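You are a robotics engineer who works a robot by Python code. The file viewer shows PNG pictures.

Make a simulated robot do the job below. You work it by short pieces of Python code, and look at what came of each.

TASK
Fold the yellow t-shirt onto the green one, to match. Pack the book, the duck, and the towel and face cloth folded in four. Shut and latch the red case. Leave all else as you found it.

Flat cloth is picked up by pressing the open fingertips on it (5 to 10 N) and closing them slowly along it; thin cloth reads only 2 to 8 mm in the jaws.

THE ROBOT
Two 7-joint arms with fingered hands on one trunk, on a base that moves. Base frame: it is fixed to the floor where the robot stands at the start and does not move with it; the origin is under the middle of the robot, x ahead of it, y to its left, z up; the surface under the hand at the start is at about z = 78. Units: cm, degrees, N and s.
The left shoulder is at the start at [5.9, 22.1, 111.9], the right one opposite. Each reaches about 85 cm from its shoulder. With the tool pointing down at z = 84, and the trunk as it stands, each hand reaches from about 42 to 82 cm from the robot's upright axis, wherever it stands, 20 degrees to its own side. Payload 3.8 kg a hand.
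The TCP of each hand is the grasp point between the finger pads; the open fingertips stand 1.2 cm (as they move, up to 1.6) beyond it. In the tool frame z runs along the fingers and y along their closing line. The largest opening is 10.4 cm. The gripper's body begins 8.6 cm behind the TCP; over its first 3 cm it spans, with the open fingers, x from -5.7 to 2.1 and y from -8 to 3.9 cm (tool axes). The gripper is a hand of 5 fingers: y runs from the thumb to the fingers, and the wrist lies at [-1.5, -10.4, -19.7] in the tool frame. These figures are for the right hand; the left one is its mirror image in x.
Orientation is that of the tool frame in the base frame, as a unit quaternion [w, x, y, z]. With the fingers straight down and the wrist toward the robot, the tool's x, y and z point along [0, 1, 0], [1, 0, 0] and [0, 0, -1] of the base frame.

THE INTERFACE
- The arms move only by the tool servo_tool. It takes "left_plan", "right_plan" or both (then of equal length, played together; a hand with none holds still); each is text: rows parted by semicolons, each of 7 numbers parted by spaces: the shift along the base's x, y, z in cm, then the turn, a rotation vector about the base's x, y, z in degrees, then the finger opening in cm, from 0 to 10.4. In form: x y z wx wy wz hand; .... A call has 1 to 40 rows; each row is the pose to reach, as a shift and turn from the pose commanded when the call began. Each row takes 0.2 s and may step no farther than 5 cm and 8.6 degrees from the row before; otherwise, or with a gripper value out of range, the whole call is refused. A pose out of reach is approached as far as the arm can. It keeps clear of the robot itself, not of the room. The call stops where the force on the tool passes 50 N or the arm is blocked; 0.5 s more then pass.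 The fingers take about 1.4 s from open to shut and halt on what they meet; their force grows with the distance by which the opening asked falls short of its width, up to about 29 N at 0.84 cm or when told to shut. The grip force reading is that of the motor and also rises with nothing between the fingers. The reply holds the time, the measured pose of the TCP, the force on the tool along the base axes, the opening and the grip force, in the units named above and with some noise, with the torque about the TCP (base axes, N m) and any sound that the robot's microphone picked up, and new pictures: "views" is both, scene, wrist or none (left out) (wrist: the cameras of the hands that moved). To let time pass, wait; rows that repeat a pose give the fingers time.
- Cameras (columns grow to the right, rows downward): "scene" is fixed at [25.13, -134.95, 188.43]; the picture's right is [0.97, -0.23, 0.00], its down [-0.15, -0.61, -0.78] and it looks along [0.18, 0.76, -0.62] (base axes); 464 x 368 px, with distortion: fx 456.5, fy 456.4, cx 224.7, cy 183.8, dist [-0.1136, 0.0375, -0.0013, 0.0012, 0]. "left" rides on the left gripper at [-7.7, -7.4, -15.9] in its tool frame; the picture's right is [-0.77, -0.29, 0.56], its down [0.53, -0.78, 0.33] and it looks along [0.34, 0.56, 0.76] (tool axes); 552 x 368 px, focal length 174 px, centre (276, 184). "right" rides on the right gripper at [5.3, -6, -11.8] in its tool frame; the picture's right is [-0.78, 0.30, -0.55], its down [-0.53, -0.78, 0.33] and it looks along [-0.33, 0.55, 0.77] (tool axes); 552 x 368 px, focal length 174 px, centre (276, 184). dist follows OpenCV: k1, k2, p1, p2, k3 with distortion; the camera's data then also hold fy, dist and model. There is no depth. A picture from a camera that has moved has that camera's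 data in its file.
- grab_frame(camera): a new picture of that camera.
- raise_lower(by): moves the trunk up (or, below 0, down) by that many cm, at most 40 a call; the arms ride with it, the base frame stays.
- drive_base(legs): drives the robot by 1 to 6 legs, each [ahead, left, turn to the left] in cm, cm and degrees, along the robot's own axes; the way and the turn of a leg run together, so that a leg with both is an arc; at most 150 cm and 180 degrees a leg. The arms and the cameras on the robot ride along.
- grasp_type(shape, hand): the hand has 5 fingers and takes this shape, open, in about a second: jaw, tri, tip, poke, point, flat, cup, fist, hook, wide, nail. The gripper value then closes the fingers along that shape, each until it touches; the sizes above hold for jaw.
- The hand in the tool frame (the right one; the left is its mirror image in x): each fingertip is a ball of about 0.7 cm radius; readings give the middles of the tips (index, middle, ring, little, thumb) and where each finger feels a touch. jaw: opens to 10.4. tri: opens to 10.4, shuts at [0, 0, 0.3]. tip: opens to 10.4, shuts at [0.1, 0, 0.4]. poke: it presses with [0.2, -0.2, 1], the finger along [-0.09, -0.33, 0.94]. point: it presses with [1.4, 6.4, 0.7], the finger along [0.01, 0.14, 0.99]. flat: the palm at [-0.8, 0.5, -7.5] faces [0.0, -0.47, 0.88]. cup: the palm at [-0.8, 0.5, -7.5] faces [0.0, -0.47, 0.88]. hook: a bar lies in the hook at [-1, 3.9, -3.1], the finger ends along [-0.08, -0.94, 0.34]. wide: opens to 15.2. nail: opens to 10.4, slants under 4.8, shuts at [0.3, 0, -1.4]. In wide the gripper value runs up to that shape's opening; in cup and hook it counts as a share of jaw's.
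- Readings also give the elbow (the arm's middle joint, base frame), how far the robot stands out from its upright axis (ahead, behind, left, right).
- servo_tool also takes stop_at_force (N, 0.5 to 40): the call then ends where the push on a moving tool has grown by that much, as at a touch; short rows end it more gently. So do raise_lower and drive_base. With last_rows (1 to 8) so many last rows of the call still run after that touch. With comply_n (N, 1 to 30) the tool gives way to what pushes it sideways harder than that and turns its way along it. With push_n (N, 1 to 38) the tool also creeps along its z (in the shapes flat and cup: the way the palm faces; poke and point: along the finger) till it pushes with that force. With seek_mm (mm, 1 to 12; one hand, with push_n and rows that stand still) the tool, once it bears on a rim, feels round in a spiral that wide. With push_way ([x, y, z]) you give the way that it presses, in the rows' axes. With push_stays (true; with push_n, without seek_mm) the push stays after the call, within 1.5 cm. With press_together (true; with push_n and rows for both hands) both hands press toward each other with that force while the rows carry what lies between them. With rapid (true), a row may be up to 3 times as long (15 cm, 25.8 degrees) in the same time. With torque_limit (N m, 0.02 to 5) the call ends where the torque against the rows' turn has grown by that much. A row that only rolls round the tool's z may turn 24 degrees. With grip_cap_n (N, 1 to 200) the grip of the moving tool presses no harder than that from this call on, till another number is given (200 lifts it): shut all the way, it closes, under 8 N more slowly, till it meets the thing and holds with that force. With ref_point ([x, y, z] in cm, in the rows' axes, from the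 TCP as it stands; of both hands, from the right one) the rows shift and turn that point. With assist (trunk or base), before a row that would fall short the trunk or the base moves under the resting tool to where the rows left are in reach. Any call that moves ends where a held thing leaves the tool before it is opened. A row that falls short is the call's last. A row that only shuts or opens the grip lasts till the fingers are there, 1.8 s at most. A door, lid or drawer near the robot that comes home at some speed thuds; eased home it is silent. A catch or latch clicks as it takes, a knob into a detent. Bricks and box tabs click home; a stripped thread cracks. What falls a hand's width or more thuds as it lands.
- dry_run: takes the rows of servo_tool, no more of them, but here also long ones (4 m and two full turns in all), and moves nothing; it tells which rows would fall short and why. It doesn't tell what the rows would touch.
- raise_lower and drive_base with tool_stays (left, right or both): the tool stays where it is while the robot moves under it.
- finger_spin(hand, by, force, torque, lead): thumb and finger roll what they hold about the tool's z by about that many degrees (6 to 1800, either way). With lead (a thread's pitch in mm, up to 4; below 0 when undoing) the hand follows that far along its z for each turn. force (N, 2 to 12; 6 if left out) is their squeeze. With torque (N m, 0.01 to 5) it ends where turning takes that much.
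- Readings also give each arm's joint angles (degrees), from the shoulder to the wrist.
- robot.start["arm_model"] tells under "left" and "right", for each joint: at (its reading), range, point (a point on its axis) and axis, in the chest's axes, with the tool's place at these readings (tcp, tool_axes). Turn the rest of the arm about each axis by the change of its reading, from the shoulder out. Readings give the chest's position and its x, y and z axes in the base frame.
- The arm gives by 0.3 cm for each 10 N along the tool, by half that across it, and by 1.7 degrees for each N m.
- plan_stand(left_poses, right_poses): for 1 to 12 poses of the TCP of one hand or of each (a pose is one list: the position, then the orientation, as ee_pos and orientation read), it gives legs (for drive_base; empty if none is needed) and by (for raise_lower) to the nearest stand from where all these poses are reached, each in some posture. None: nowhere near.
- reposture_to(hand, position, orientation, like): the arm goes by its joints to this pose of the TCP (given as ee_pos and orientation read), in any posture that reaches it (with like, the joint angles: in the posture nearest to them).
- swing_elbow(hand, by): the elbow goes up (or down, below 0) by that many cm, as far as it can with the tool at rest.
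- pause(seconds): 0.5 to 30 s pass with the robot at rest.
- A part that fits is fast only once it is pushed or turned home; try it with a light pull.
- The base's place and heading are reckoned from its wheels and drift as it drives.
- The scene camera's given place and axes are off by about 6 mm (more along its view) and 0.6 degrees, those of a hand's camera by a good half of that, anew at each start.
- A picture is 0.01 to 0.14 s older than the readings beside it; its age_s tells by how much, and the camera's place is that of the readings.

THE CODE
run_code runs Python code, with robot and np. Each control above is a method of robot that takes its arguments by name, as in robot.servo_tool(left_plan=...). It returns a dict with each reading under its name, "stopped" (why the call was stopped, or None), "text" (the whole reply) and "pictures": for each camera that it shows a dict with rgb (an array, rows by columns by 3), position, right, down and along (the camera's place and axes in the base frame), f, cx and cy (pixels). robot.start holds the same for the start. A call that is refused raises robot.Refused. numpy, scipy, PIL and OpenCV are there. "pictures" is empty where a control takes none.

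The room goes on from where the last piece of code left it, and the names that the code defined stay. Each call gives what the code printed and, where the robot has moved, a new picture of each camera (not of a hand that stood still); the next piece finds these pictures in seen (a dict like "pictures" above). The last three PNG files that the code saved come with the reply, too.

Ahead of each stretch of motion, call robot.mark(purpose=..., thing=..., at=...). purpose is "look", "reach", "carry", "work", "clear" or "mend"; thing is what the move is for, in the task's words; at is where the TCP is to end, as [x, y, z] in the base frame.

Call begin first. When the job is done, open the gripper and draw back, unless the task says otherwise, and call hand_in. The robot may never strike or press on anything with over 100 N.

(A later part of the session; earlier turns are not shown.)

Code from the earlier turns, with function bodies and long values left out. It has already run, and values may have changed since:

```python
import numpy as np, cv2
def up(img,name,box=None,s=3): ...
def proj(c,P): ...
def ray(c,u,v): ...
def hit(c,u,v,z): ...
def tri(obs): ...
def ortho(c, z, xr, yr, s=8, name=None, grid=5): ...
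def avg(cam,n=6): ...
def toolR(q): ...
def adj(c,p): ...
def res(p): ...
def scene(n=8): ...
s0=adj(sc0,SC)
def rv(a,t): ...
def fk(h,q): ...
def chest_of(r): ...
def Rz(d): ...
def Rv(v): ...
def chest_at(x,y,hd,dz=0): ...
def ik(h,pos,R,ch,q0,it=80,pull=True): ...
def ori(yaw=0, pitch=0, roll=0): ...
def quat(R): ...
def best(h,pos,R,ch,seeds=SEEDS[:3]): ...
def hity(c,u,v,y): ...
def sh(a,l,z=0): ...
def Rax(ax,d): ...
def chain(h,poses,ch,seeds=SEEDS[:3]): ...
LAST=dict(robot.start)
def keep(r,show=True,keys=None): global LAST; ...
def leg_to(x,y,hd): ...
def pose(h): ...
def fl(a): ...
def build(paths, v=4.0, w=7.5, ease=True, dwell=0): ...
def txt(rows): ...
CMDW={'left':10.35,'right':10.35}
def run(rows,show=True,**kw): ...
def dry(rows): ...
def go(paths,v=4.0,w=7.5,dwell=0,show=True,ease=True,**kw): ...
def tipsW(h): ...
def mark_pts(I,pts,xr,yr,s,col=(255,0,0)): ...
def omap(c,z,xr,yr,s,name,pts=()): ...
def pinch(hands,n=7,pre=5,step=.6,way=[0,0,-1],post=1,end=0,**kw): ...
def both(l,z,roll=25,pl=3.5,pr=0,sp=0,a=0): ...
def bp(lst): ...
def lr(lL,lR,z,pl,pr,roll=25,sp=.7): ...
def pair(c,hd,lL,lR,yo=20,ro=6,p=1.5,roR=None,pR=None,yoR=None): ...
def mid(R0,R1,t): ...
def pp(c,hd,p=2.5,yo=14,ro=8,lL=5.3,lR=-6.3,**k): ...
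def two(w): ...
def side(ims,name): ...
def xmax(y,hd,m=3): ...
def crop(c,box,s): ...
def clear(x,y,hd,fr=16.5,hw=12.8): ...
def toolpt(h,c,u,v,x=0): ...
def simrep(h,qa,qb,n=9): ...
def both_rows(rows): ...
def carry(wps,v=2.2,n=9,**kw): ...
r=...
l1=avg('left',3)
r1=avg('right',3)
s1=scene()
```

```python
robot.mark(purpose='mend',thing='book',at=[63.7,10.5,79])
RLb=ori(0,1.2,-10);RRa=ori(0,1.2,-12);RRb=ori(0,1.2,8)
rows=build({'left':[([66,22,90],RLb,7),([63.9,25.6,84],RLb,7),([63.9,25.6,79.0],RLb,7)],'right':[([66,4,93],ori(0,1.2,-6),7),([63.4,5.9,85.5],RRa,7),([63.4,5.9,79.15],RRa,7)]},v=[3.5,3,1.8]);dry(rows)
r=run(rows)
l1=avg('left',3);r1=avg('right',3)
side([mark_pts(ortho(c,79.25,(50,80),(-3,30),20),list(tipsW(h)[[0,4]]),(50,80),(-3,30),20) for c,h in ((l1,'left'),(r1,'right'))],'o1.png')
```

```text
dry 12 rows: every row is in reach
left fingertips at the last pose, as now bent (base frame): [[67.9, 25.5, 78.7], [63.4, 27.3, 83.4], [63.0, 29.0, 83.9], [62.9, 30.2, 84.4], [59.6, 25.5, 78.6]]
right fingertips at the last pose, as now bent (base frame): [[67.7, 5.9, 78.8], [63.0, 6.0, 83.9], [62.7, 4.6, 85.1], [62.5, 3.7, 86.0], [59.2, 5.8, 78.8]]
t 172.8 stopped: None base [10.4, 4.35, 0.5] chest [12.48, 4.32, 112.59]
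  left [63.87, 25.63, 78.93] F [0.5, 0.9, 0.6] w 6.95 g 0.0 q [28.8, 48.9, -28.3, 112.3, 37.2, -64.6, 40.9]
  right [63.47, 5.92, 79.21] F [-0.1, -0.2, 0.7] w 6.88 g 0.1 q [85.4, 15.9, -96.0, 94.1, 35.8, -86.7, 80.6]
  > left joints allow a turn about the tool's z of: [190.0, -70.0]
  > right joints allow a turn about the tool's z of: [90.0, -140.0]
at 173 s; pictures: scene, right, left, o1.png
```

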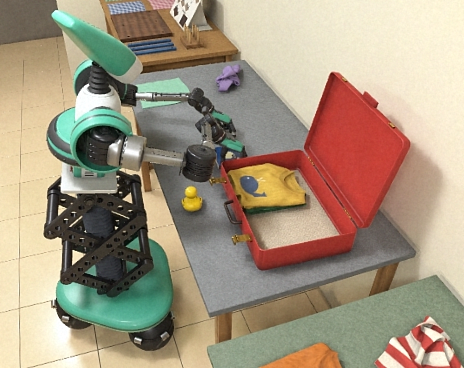

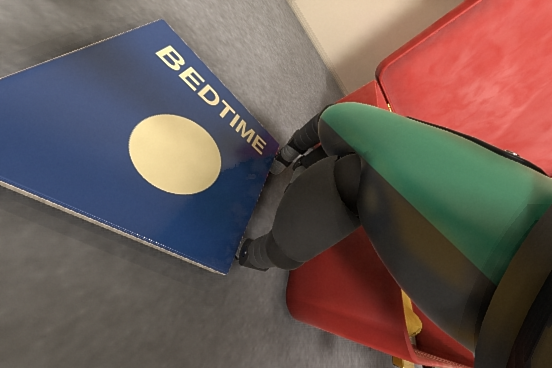

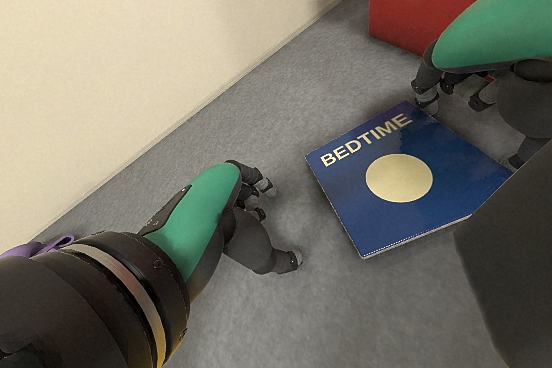

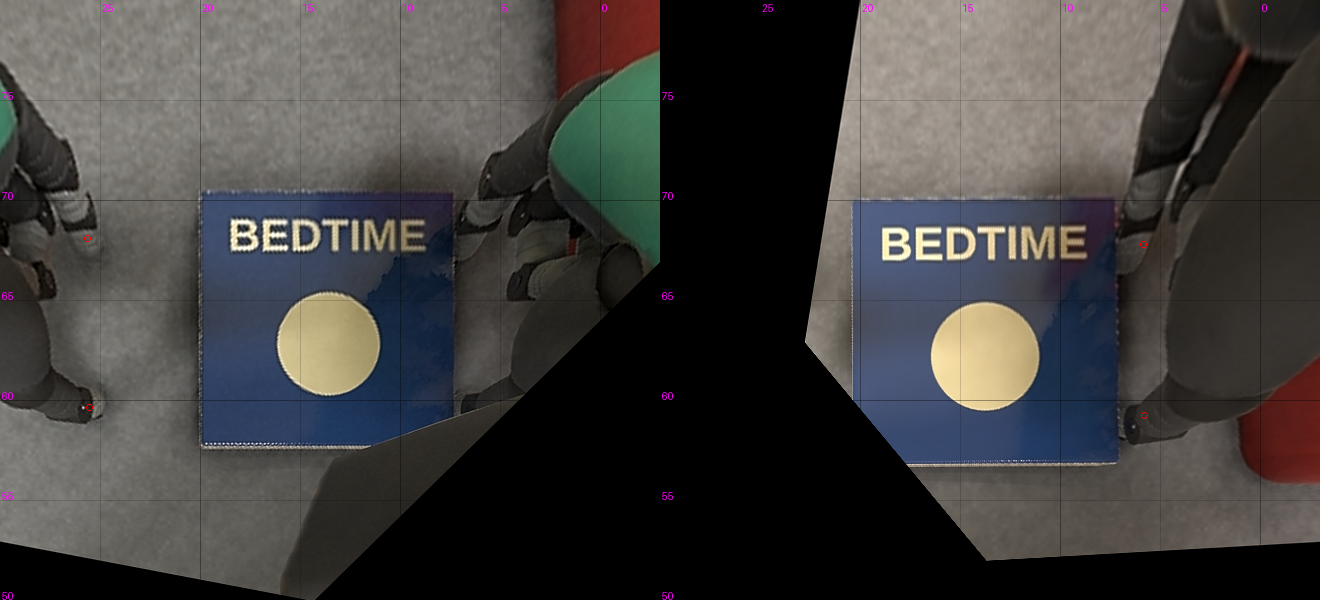

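```python
robot.mark(purpose='mend',thing='book',at=[63.8,10.3,79])
go({'left':[([63.9,25.3,78.9],RLb,7),([63.9,24.8,78.9],RLb,7)],'right':[([63.8,8.2,79.05],ori(0,1.2,-4),7),([63.8,10.3,79.0],RRb,7)]},v=1.2,show=False)
r=run(both_rows([[0,0,0,0,0,0,7]]*6),push_n=16,press_together=True,ref_point=[0,7.2,0])
print(np.round(tipsW('left')[[0,4]],2),np.round(tipsW('right')[[0,4]],2))
```

```text
t 176.0 stopped: None base [10.4, 4.35, 0.5] chest [12.45, 4.32, 112.59]
  left [63.93, 24.42, 78.94] F [-0.7, 18.6, 1.0] w 6.88 g 0.1 q [29.5, 46.8, -29.6, 112.7, 33.9, -66.2, 42.4]
  right [63.95, 10.7, 78.97] F [-1.6, -17.8, 2.8] w 6.95 g 0.0 q [79.3, 19.1, -90.0, 95.4, 32.5, -73.2, 87.8]
  > left_mean force: [0.06, 12.05, 1.76]
  > left_touch: [[-0.27, 4.3, 0.27], -, -, -, [-0.2, -4.36, 0.3]]
  > right_mean force: [-1.13, -11.46, 1.97]
  > right_touch: [[0.42, 4.24, 0.24], -, -, -, [0.21, -4.32, 0.19]]
  > left joints allow a turn about the tool's z of: [200.0, -70.0]
  > right joints allow a turn about the tool's z of: [100.0, -60.0]
[[68.1  24.45 78.68]
 [59.66 24.6  78.58]] [[68.19 10.57 78.65]
 [59.56 10.48 78.54]]
at 176 s; pictures: scene, right, left
```

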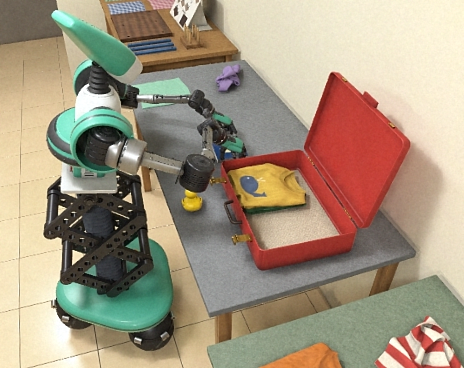

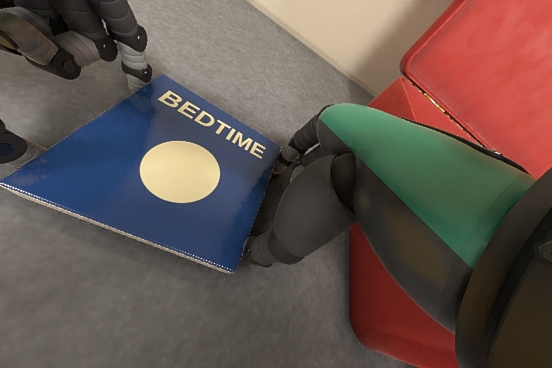

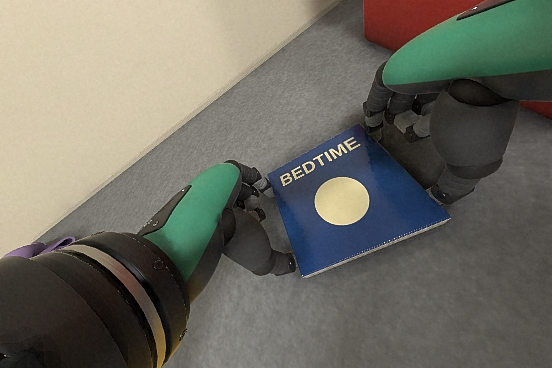

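```python
robot.mark(purpose='carry',thing='book',at=[76,-38,80])
r=carry([(2,0,.8),(7.5,0,1.2)],v=1.2,n=16)
def hitx(c,u,v,x):
    d=ray(c,u,v);p=np.array(c['position']);return p+d*(x-p[0])/d[0]
print('leg',[np.round(hity(s0,672/3,990/3,y),1) for y in(-50,-54)],'base front',[np.round(hit(s0,u/3,v/3,z),1) for u,v,z in((452,860,28),(440,790,28),(445,950,28),(455,1010,10))])
```

```text
t 178.1 stopped: None base [10.4, 4.35, 0.5] chest [12.52, 4.33, 112.59]
  left [71.44, 24.56, 80.04] F [0.6, 14.8, -0.3] w 7.06 g 0.0 q [42.5, 37.9, -32.5, 95.6, 36.1, -66.4, 34.3]
  right [71.43, 10.64, 80.06] F [-0.3, -13.7, -0.1] w 7.18 g 0.1 q [81.0, 13.5, -86.1, 78.0, 37.5, -66.0, 76.8]
  > left_touch: [[-0.5, 4.22, 0.25], -, -, -, [-0.38, -4.37, 0.45]]
  > right_touch: [[0.52, 4.17, 0.14], -, -, -, [0.45, -4.16, 0.3]]
  > left joints allow a turn about the tool's z of: [110.0, -90.0]
  > right joints allow a turn about the tool's z of: [70.0, -100.0]
leg [array([ 46.1, -50. ,  52.9]), array([ 45.1, -54. ,  59.3])] base front [array([23.6, -5.9, 28. ]), array([23.3,  7.9, 28. ]), array([ 20.9, -21.3,  28. ]), array([ 20.6, -19.3,  10. ])]
at 178 s; pictures: scene, right, left
```

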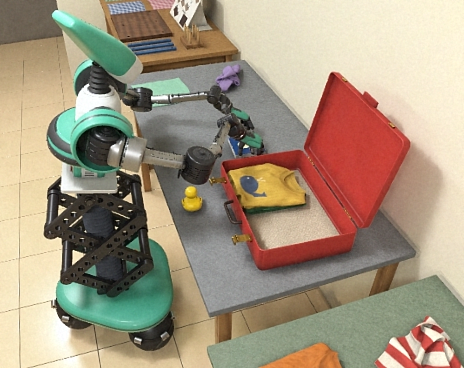

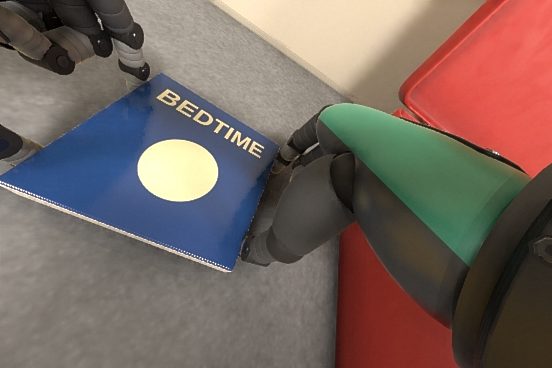

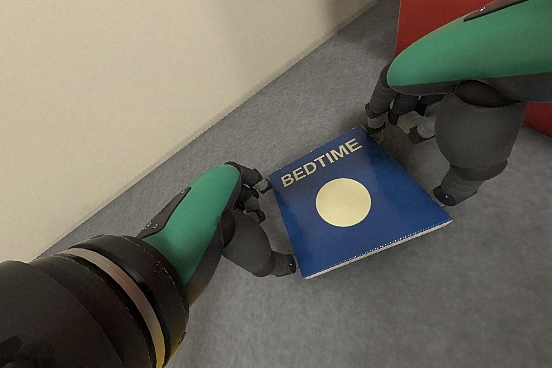

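```python
r=keep(robot.raise_lower(by=10.5))
l2=robot.grab_frame(camera='left')['pictures']['left'];up(l2['rgb'],'a.png',(220,80,480,300),3)
```

```text
t 180.0 stopped: None base [10.4, 4.35, 0.5] chest [9.35, 4.33, 123.39]
  left [71.46, 24.43, 90.39] F [0.0, 14.0, -0.3] w 6.88 g 0.1 q [36.7, 27.6, -25.3, 86.2, 31.3, -67.1, 25.1]
  right [71.46, 10.64, 90.4] F [0.1, -12.4, -0.3] w 6.76 g 0.1 q [54.2, 1.7, -52.9, 67.7, 14.6, -70.0, 53.2]
  > left_touch: [[-0.46, 4.21, 0.3], -, -, -, [-0.26, -4.34, 0.38]]
  > right_touch: [[0.46, 4.35, 0.24], -, -, -, [0.23, -4.27, 0.22]]
at 180 s; pictures: scene, right, left, a.png
```

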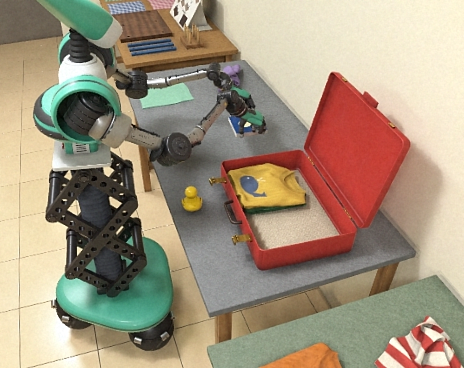

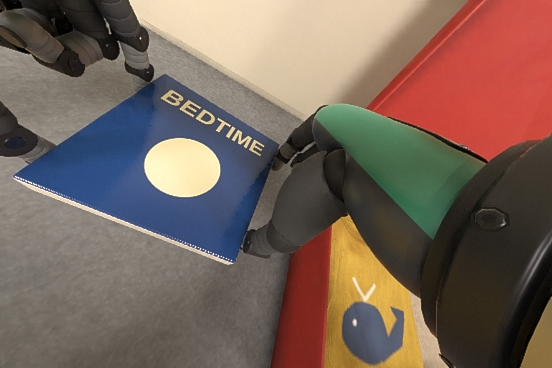

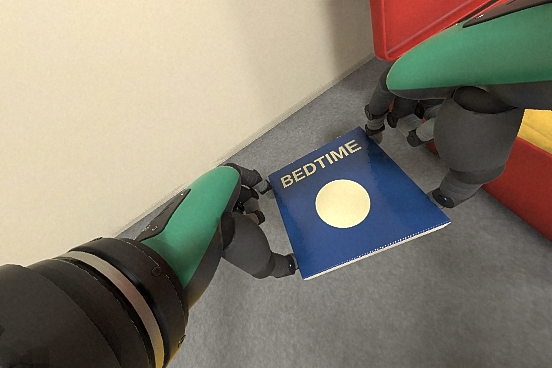

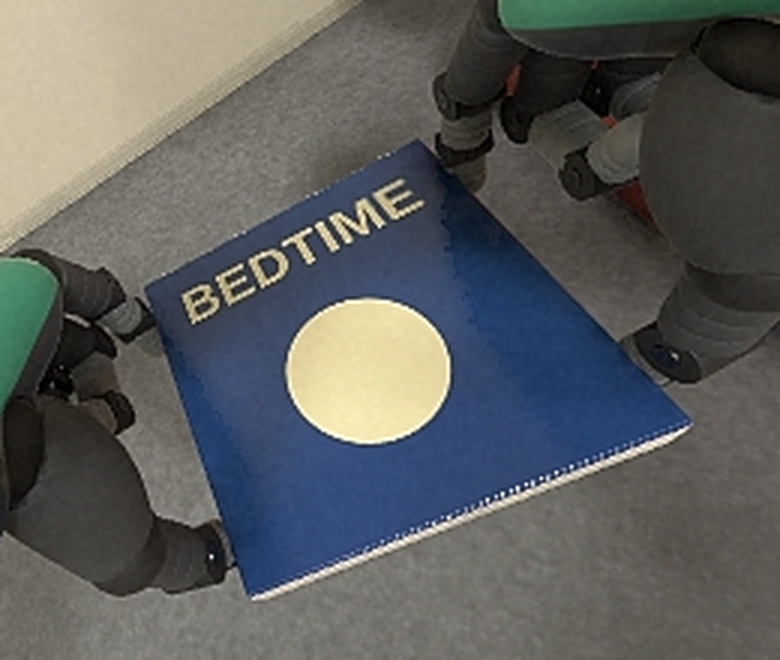

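```python
r=keep(robot.drive_base(legs=[leg_to(14.0,-43.8,0.5)]))
l1=avg('left',3);r1=avg('right',3);s1=scene()
side([ortho(c,87.3,(50,95),(-55,-10),10) for c in (l1,r1,s1)],'o1.png');side([ortho(c,79.5,(50,95),(-55,-10),10) for c in (l1,r1,s1)],'o2.png')
```

```text
t 185.7 stopped: None base [13.95, -44.72, 1.1] chest [12.9, -44.95, 123.41]
  left [74.81, -24.34, 90.52] F [0.0, 13.4, -0.1] w 7.02 g 0.0 q [36.8, 27.7, -25.4, 86.4, 31.2, -67.4, 25.2]
  right [74.96, -38.1, 90.46] F [0.1, -12.0, -0.2] w 6.9 g 0.1 q [54.2, 1.8, -52.8, 67.8, 14.7, -70.2, 53.2]
  > left_touch: [[-0.54, 4.18, 0.37], -, -, -, [-0.24, -4.16, 0.36]]
  > right_touch: [[0.51, 4.32, 0.21], -, -, -, [0.32, -4.26, 0.23]]
at 186 s; pictures: scene, right, left, o1.png, o2.png
```

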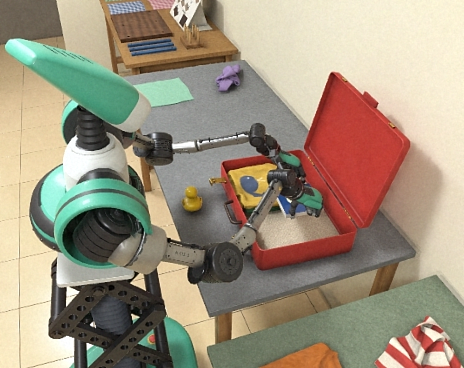

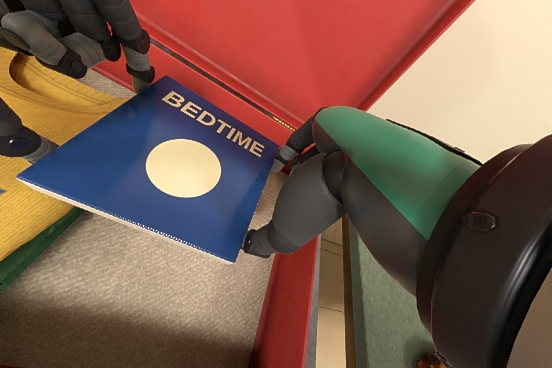

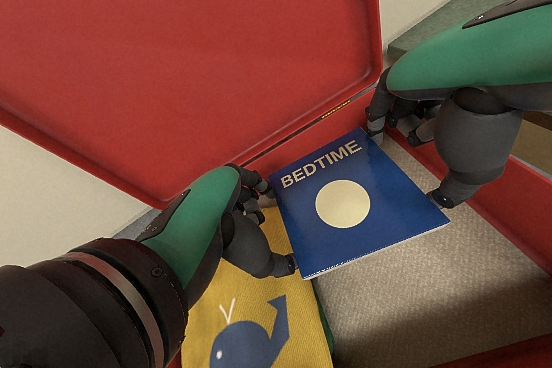

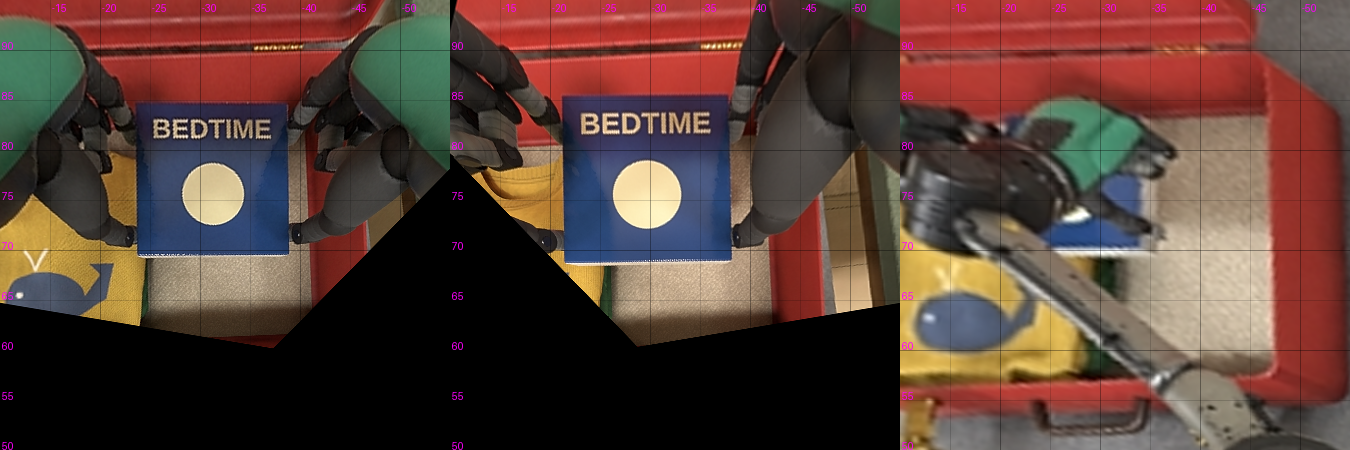

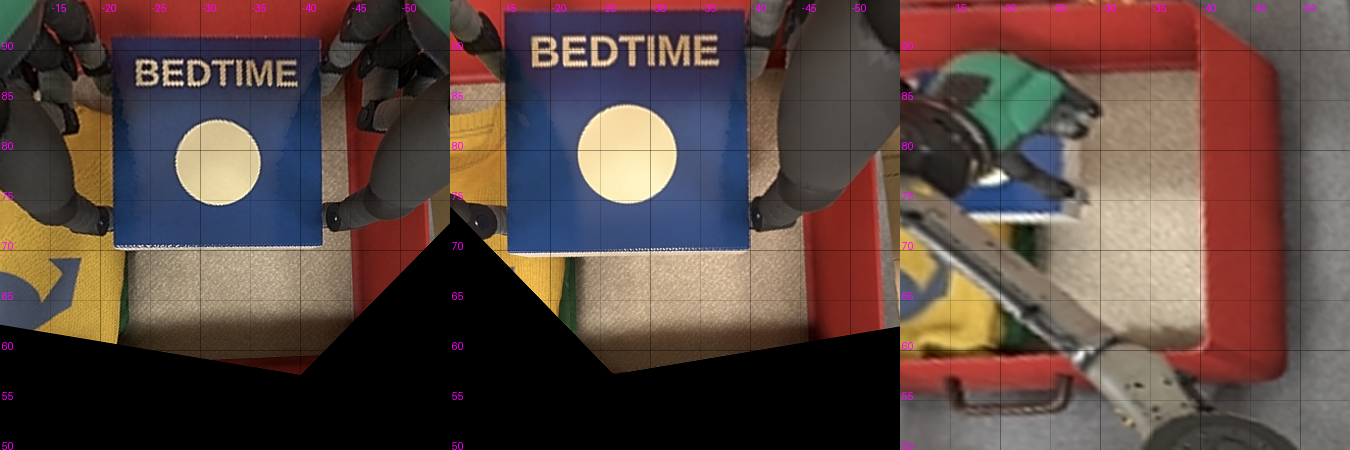

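```python
print(LAST['left_elbow'],LAST['right_elbow'])
chl=chest_at(13.95,-44.72,1.1)
x,R,P,A=fk('left',[42.5,37.9,-32.5,95.6,36.1,-66.4,34.3]);print(np.round(chl[1]@P[3]+chl[0],1),np.round(chl[1]@A[3],2))
up(s1['rgb'],'a.png',(120,120,260,240),8)
print('duck head top',[np.round(hity(s1,190.5,186.5,y),1) for y in(-9,-10.5,-12)])
```

```text
[33.1, -10.19, 102.49] [40.9, -65.3, 106.01]
[34.2 -5.5 93. ] [-0.16 -0.67 -0.73]
duck head top [array([43.1, -9. , 83.8]), array([ 42.9, -10.5,  85. ]), array([ 42.7, -12. ,  86.3])]
at 186 s; pictures: a.png
```

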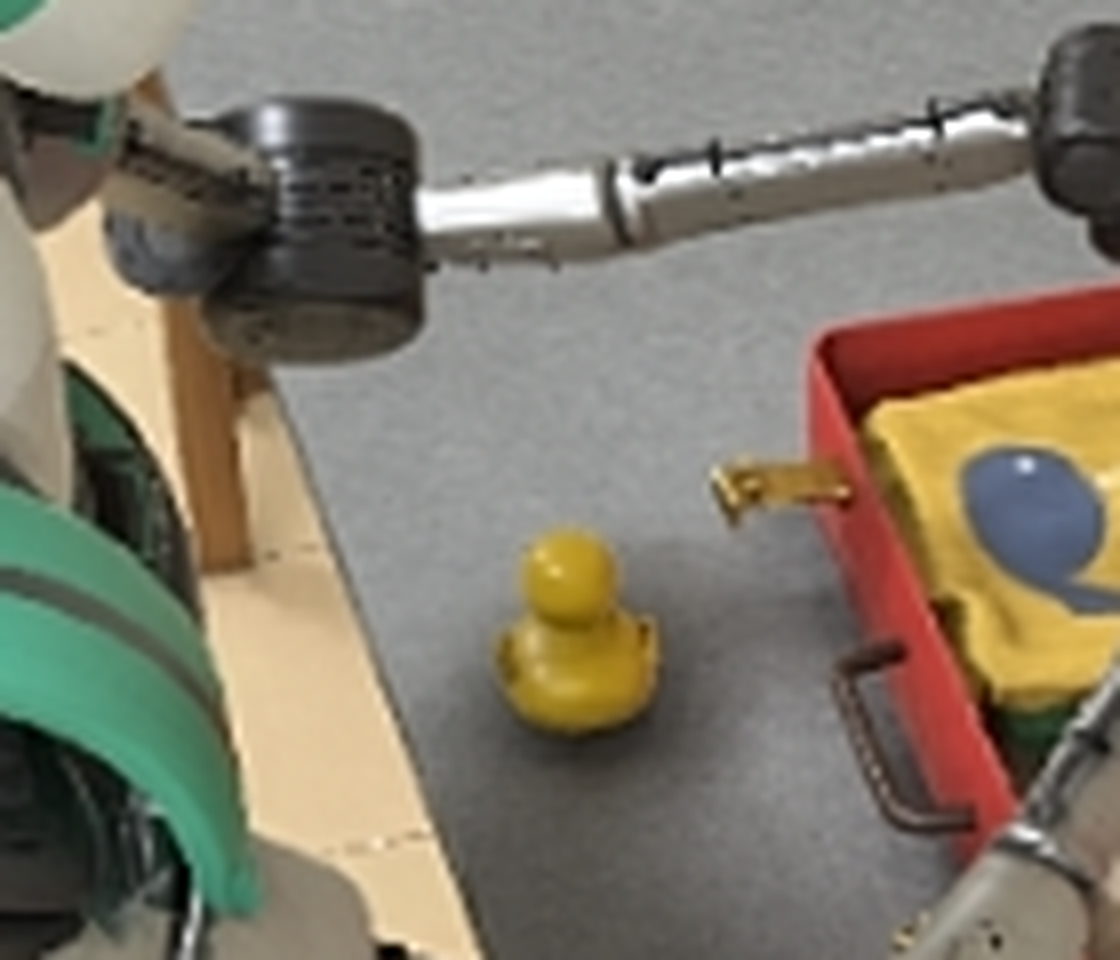

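```python
r=keep(robot.raise_lower(by=-10.7,stop_at_force=6));print(LAST['left_elbow'])
l1=avg('left',3);r1=avg('right',3)
```

```text
t 193.0 stopped: None base [13.95, -44.71, 1.1] chest [16.17, -44.94, 112.41]
  left [74.85, -24.35, 79.89] F [-0.5, 12.2, -0.7] w 7.08 g 0.0 q [35.9, 25.6, -18.2, 95.8, 27.5, -72.9, 23.6]
  right [74.97, -38.05, 79.83] F [0.4, -12.4, -0.1] w 7.2 g 0.1 q [45.8, -6.9, -35.0, 78.4, -3.2, -76.9, 40.7]
  > left_touch: [[-0.4, 4.18, 0.51], -, -, -, [-0.35, -4.23, 0.34]]
  > right_touch: [[0.57, 4.23, 0.2], -, -, -, [0.37, -4.22, 0.25]]
[33.7, -10.81, 88.88]
at 193 s; pictures: scene, right, left
```

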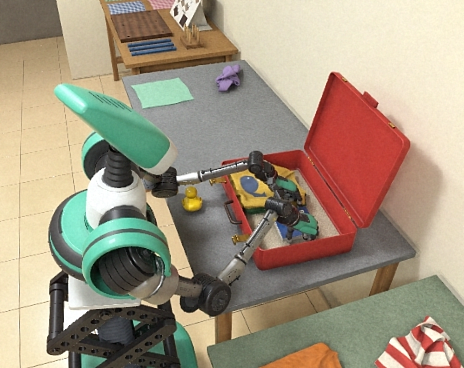

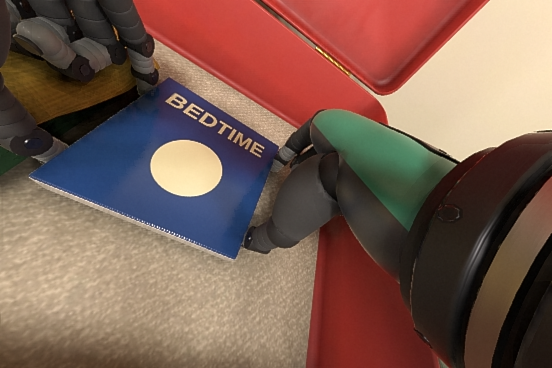

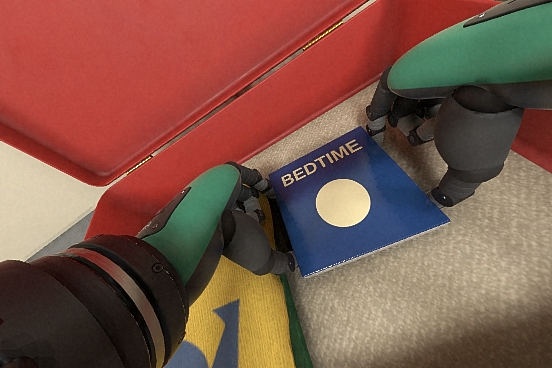

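```python
pl,Rl=pose('left');pr,Rr=pose('right')
robot.mark(purpose='clear',thing='book',at=[66,-37,96])
go({'left':[(pl+[0,.75,0],Rl,7)],'right':[(pr+[0,-.85,0],Rr,7)]},v=.4,show=False)
rows=build({'left':[(pl+[0,.6,5],Rl,7),(pl+[0,1,11],Rl,7),(pl+[-3,7,19],ori(-10,5,-10),7)],'right':[(pr+[0,-.8,5],Rr,7),(pr+[0,-.8,11],Rr,7),(pr+[-10,-.5,16],ori(20,0,5),7)]},v=[2,3,3.5])
r=run(rows);print(LAST['left_elbow'],LAST['right_elbow'])
s1=scene();up(s1['rgb'],'a.png',(150,120,380,280),5)
```

```text
t 197.2 stopped: None base [13.95, -44.71, 1.1] chest [16.16, -44.94, 112.37]
  left [71.84, -17.61, 99.01] F [0.2, 0.4, 0.0] w 6.99 g 0.0 q [49.1, 34.6, -4.4, 103.5, 49.8, -93.4, 10.4]
  right [64.93, -38.41, 95.93] F [-0.2, 0.2, -0.3] w 6.95 g 0.0 q [69.4, 14.0, -52.1, 105.9, 37.6, -95.7, 46.9]
  > left joints allow a turn about the tool's z of: [110.0, -170.0]
  > right joints allow a turn about the tool's z of: [130.0, -140.0]
[37.01, -6.09, 94.81] [46.19, -71.38, 98.5]
at 197 s; pictures: scene, right, left, a.png
```

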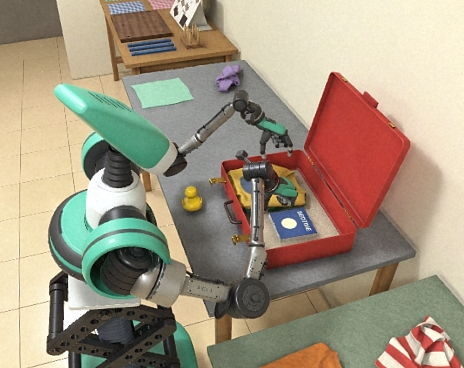

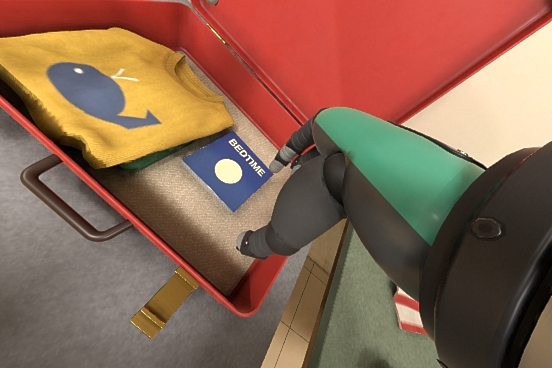

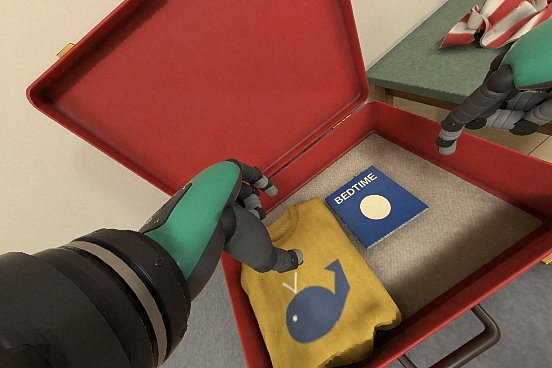

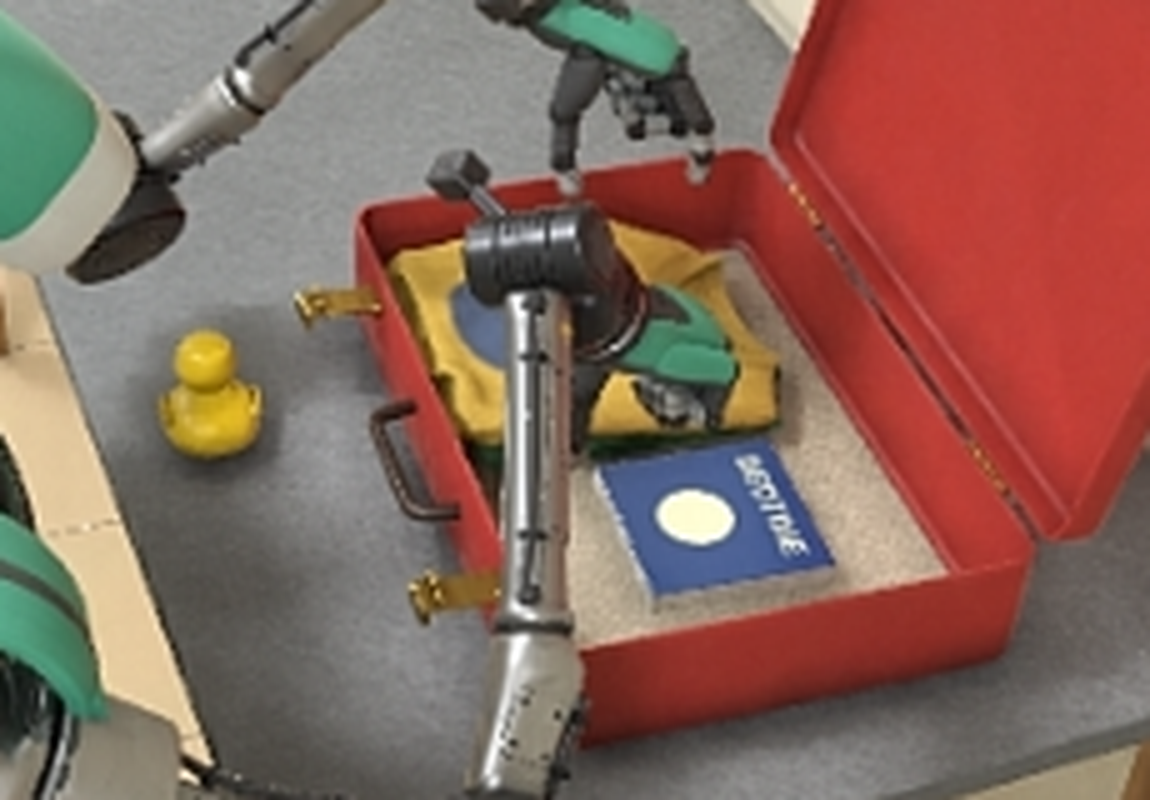

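```python
robot.mark(purpose='reach',thing='duck',at=[43,-11,85])
r=keep(robot.drive_base(legs=[leg_to(5,-20,2)]))
keep(robot.grasp_type(shape='tri',hand='right'),False);CMDW['right']=10.35
r1=avg('right',3);s1=scene();keep(robot.grab_frame(camera='scene'),False);print(LAST['right_fingertips'])
up(r1['rgb'],'a.png',s=2.5);up(s1['rgb'],'b.png',(170,175,230,225),14)
```

```text
t 199.8 stopped: None base [4.87, -19.93, 2.0] chest [7.08, -19.8, 112.38]
  left [62.25, 8.6, 99.01] F [0.2, 0.5, 0.2] w 6.99 g 0.1 q [49.1, 34.6, -4.4, 103.5, 49.7, -93.4, 10.4]
  right [55.74, -12.31, 95.94] F [0.0, 0.2, 0.0] w 6.95 g 0.2 q [69.4, 14.0, -52.1, 105.9, 37.6, -95.7, 46.9]
[[0.82, 5.79, 0.23], [-0.9, 5.19, 0.39], [-2.49, -0.75, -5.45], [-3.6, -0.95, -6.19], [0.0, -5.9, 0.18]]
at 201 s; pictures: scene, right, left, a.png, b.png
```

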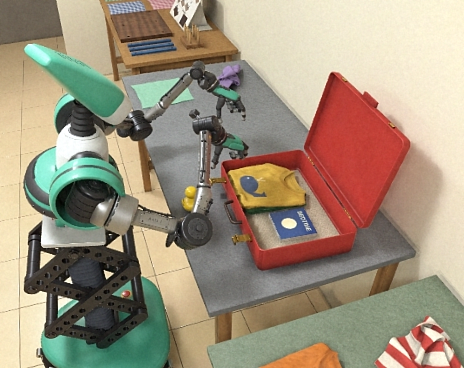

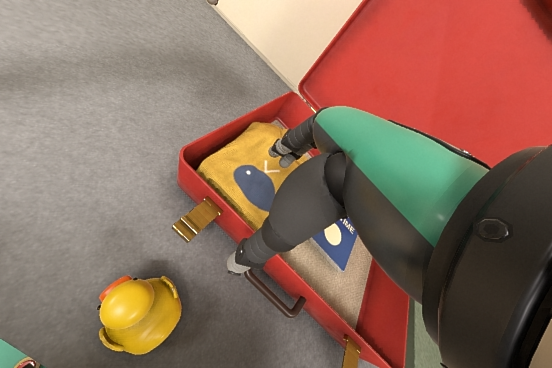

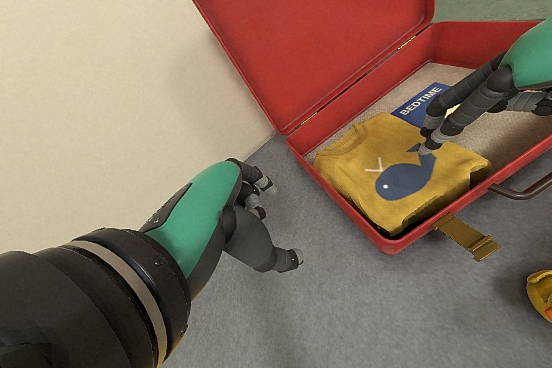

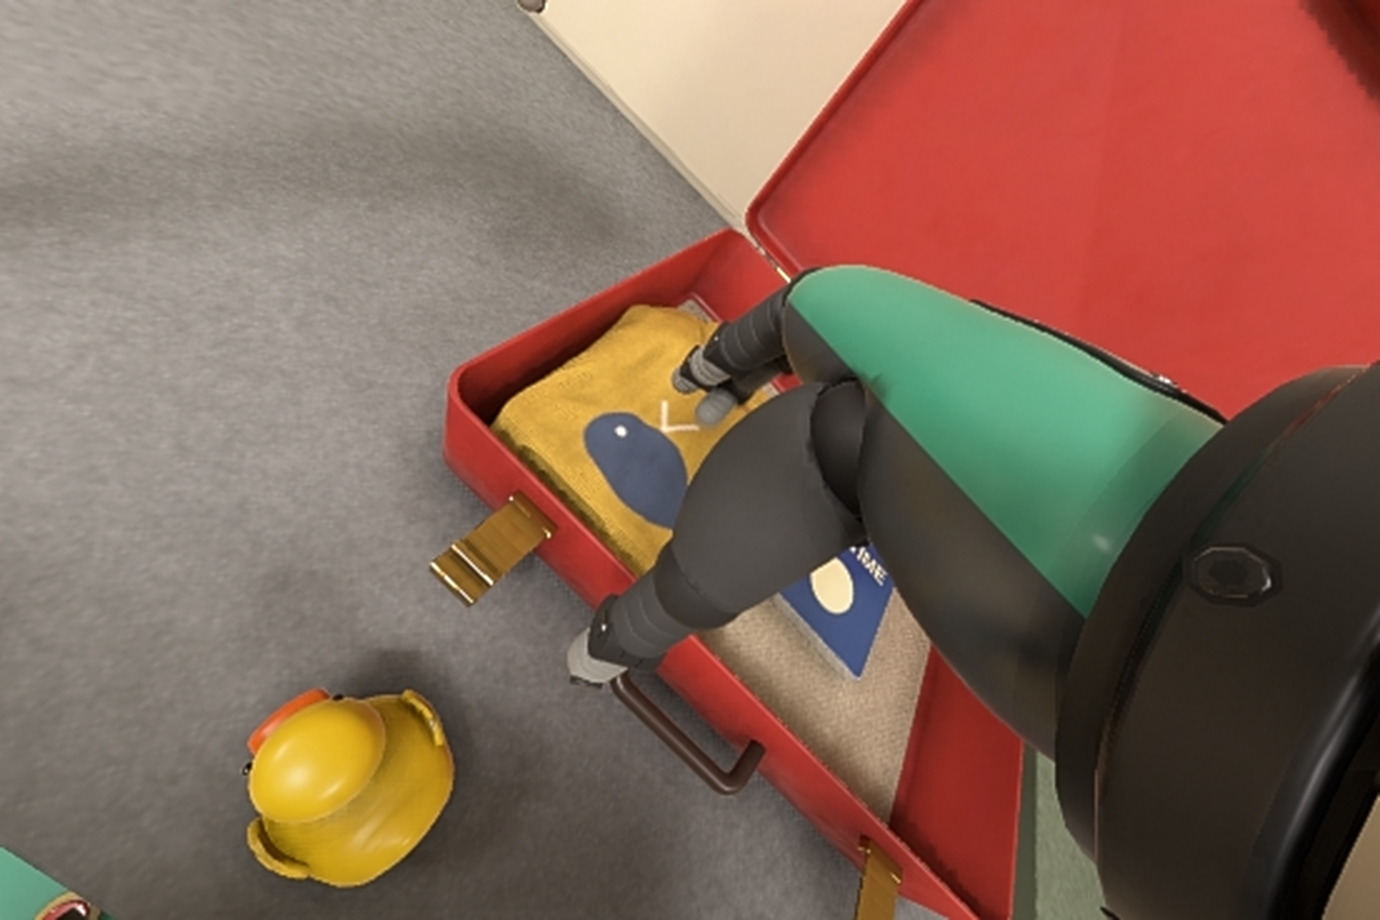

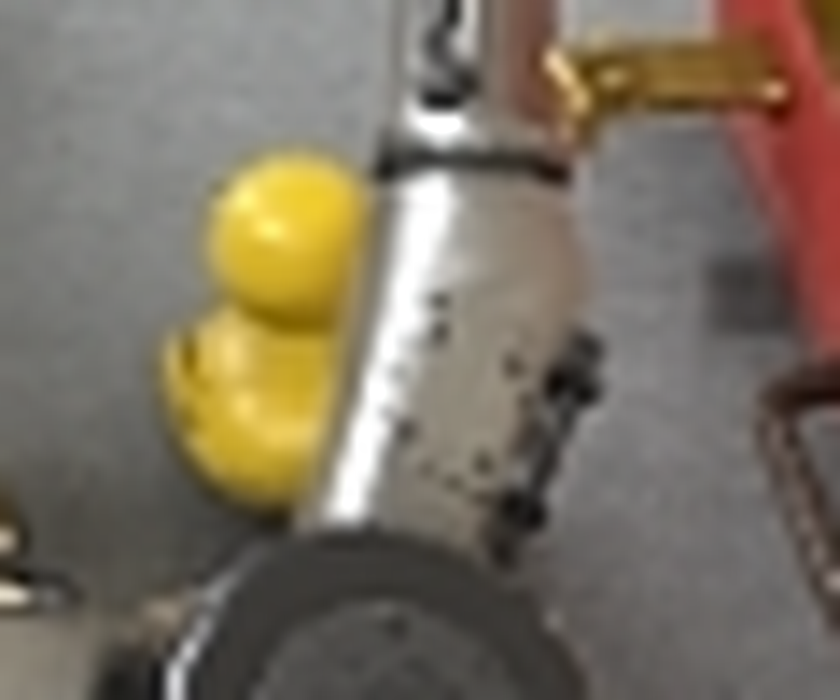

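```python
HD,e=tri([(r1,317/2.5-.5,761/2.5-.5),(s1,295/14+170-.5,240/14+175-.5)]);print(HD,e)
print('radius',np.linalg.norm(HD-s1['position'])*88/14/456.5)
side([ortho(r1,z,(33,58),(-24,0),20) for z in (81,HD[2])],'o1.png')
RDk=ori(15,0,3)
rows=build({'right':[(HD+[3,0,10],RDk,8.5),(HD+[0,0,5],RDk,7.5)]});dry(rows)
print(best('right',HD,RDk,chest_of(LAST))[:2])
```

```text
[ 42.3829894  -11.03493287  83.25612038] [0.4042374973914099, 0.40423749739140585]
radius 2.2484376531340784
dry 6 rows: every row is in reach
right fingertips at the last pose, as now bent (base frame): [[47.8, -8.8, 88.0], [48.2, -10.3, 87.8], [42.4, -14.0, 93.6], [42.5, -15.1, 94.3], [36.6, -12.6, 88.1]]
(14.849115260527128, array([  51.54275117,   16.50585235,  -70.44503518,  124.13606961,
         14.13619884, -100.15088474,   66.85352767]))
at 201 s; pictures: scene, o1.png
```

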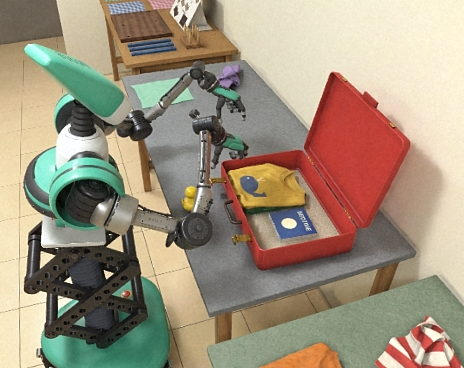

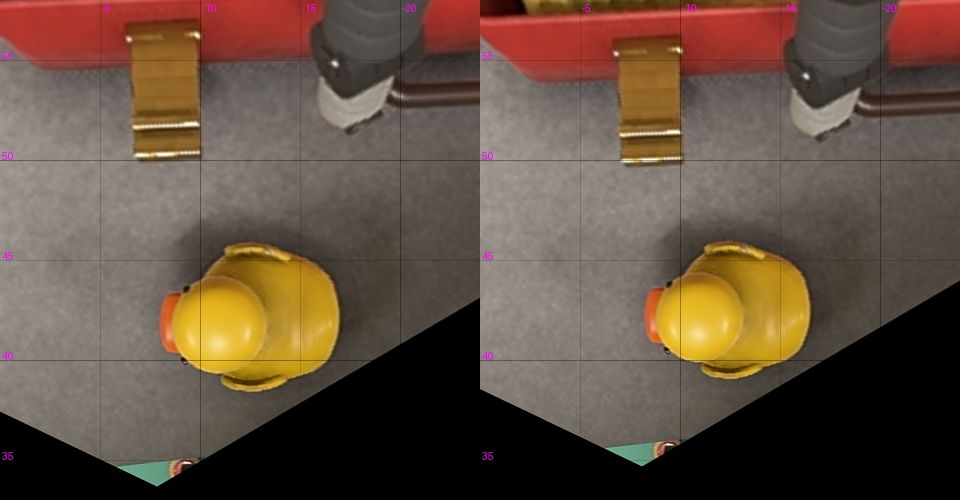

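```python
HD=np.array([42.25,-11.0,83.3]);RDk=ori(10,0,2)
robot.mark(purpose='reach',thing='duck',at=fl(HD))
rows=build({'right':[(HD+[3,0,10.5],RDk,7.5),(HD+[0,0,5.5],RDk,7),(HD+[0,0,.2],RDk,7)]},v=[3.5,3,1.8]);dry(rows)
r=run(rows,show=False)
r=run({'right':np.array([[0,0,0,0,0,0,w] for w in (3.2,)])},grip_cap_n=10)
r1=avg('right',3);up(r1['rgb'],'a.png',(120,80,400,330),4)
```

```text
dry 9 rows: every row is in reach
right fingertips at the last pose, as now bent (base frame): [[47.8, -9.2, 83.2], [48.1, -10.8, 83.1], [42.0, -13.8, 88.9], [42.0, -15.0, 89.6], [36.3, -12.1, 83.3]]
t 204.7 stopped: None base [4.88, -19.96, 1.9] chest [7.13, -19.88, 112.39]
  left [62.3, 8.52, 99.02] F [0.3, 0.1, 0.1] w 6.99 g 0.1 q [49.1, 34.6, -4.4, 103.5, 49.7, -93.4, 10.4]
  right [42.22, -10.98, 83.54] F [0.1, 0.4, 0.5] w 3.68 g 7.5 q [70.9, 17.9, -84.5, 123.2, 26.6, -99.3, 86.7]
  > left_mean force: [0.28, 0.17, 0.13]
  > right_mean force: [0.04, 0.04, 0.13]
  > right_touch: [[0.65, 1.9, 0.34], [-0.72, 2.01, 0.48], -, -, [-0.01, -2.18, 0.55]]
  > right joints allow a turn about the tool's z of: [80.0, -250.0]
at 205 s; pictures: scene, right, a.png
```

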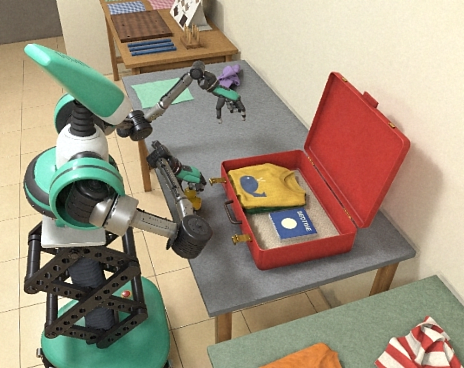

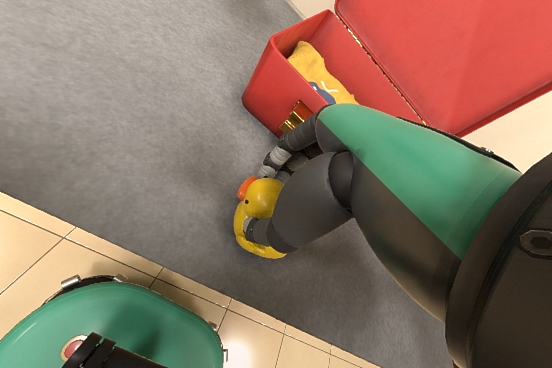

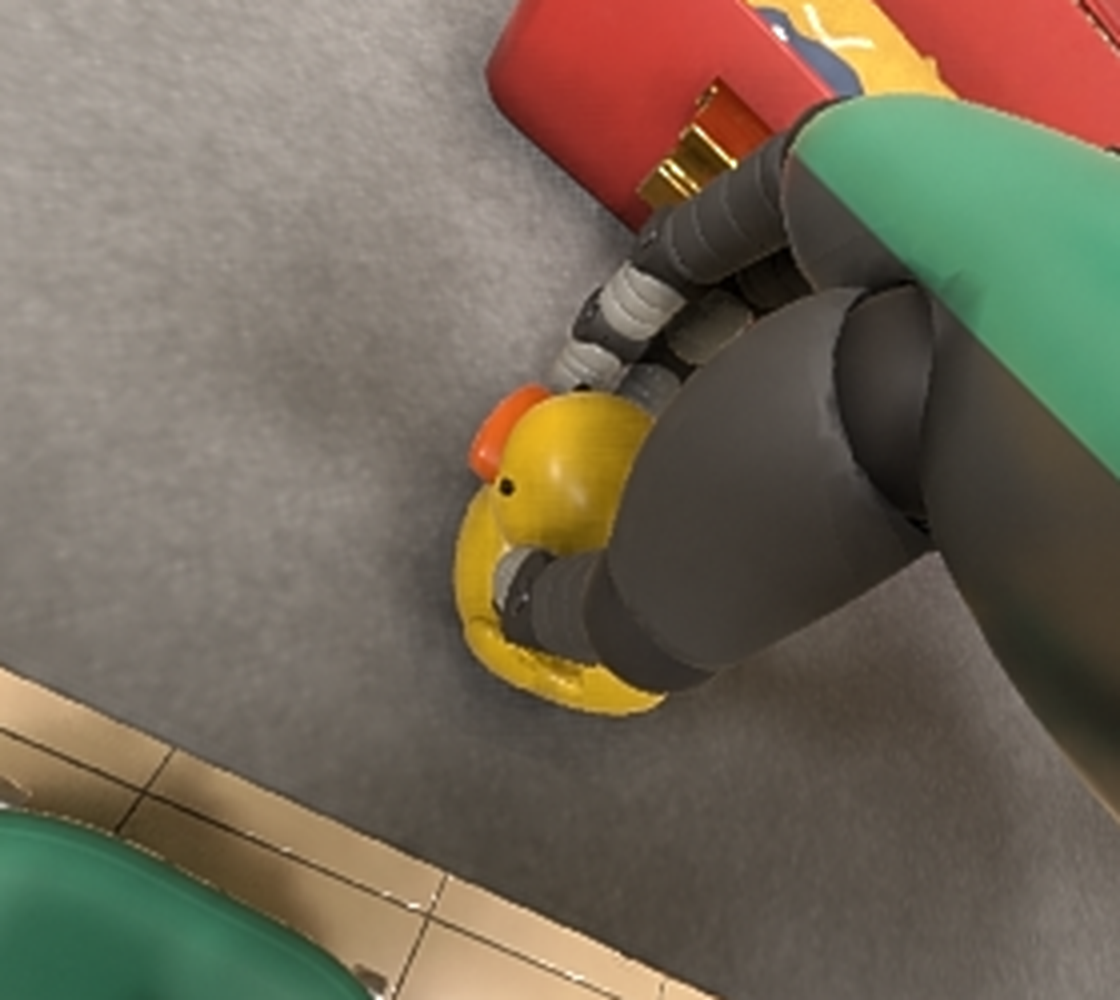

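```python
robot.mark(purpose='carry',thing='duck',at=[63.6,-39.3,84.1])
RDk=ori(8,0,2)
r=go({'right':[([42.8,-11.5,91],RDk,3.0),([51,-24,96],RDk,3.0),([63.3,-39,94],RDk,3.0)]},v=3.2)
r1=avg('right',3);s1=scene()
side([ortho(r1,87.3,(50,85),(-52,-20),15),ortho(r1,78.6,(50,85),(-52,-20),15),ortho(s1,87.3,(50,85),(-52,-20),15)],'o1.png')
```

```text
t 208.2 stopped: None base [4.88, -19.96, 1.9] chest [7.15, -19.89, 112.37]
  left [62.31, 8.52, 99.01] F [0.2, 0.3, 0.0] w 6.99 g 0.1 q [49.1, 34.6, -4.4, 103.5, 49.8, -93.5, 10.5]
  right [63.33, -39.02, 93.97] F [0.0, 0.0, -0.5] w 3.54 g 7.5 q [77.7, 57.4, -59.9, 107.6, 59.5, -74.0, 41.4]
  > right_touch: [[0.61, 1.83, 0.54], [-0.73, 2.14, 0.5], -, -, [0.08, -2.22, 0.34]]
  > right joints allow a turn about the tool's z of: [160.0, -130.0]
at 208 s; pictures: scene, right, o1.png
```

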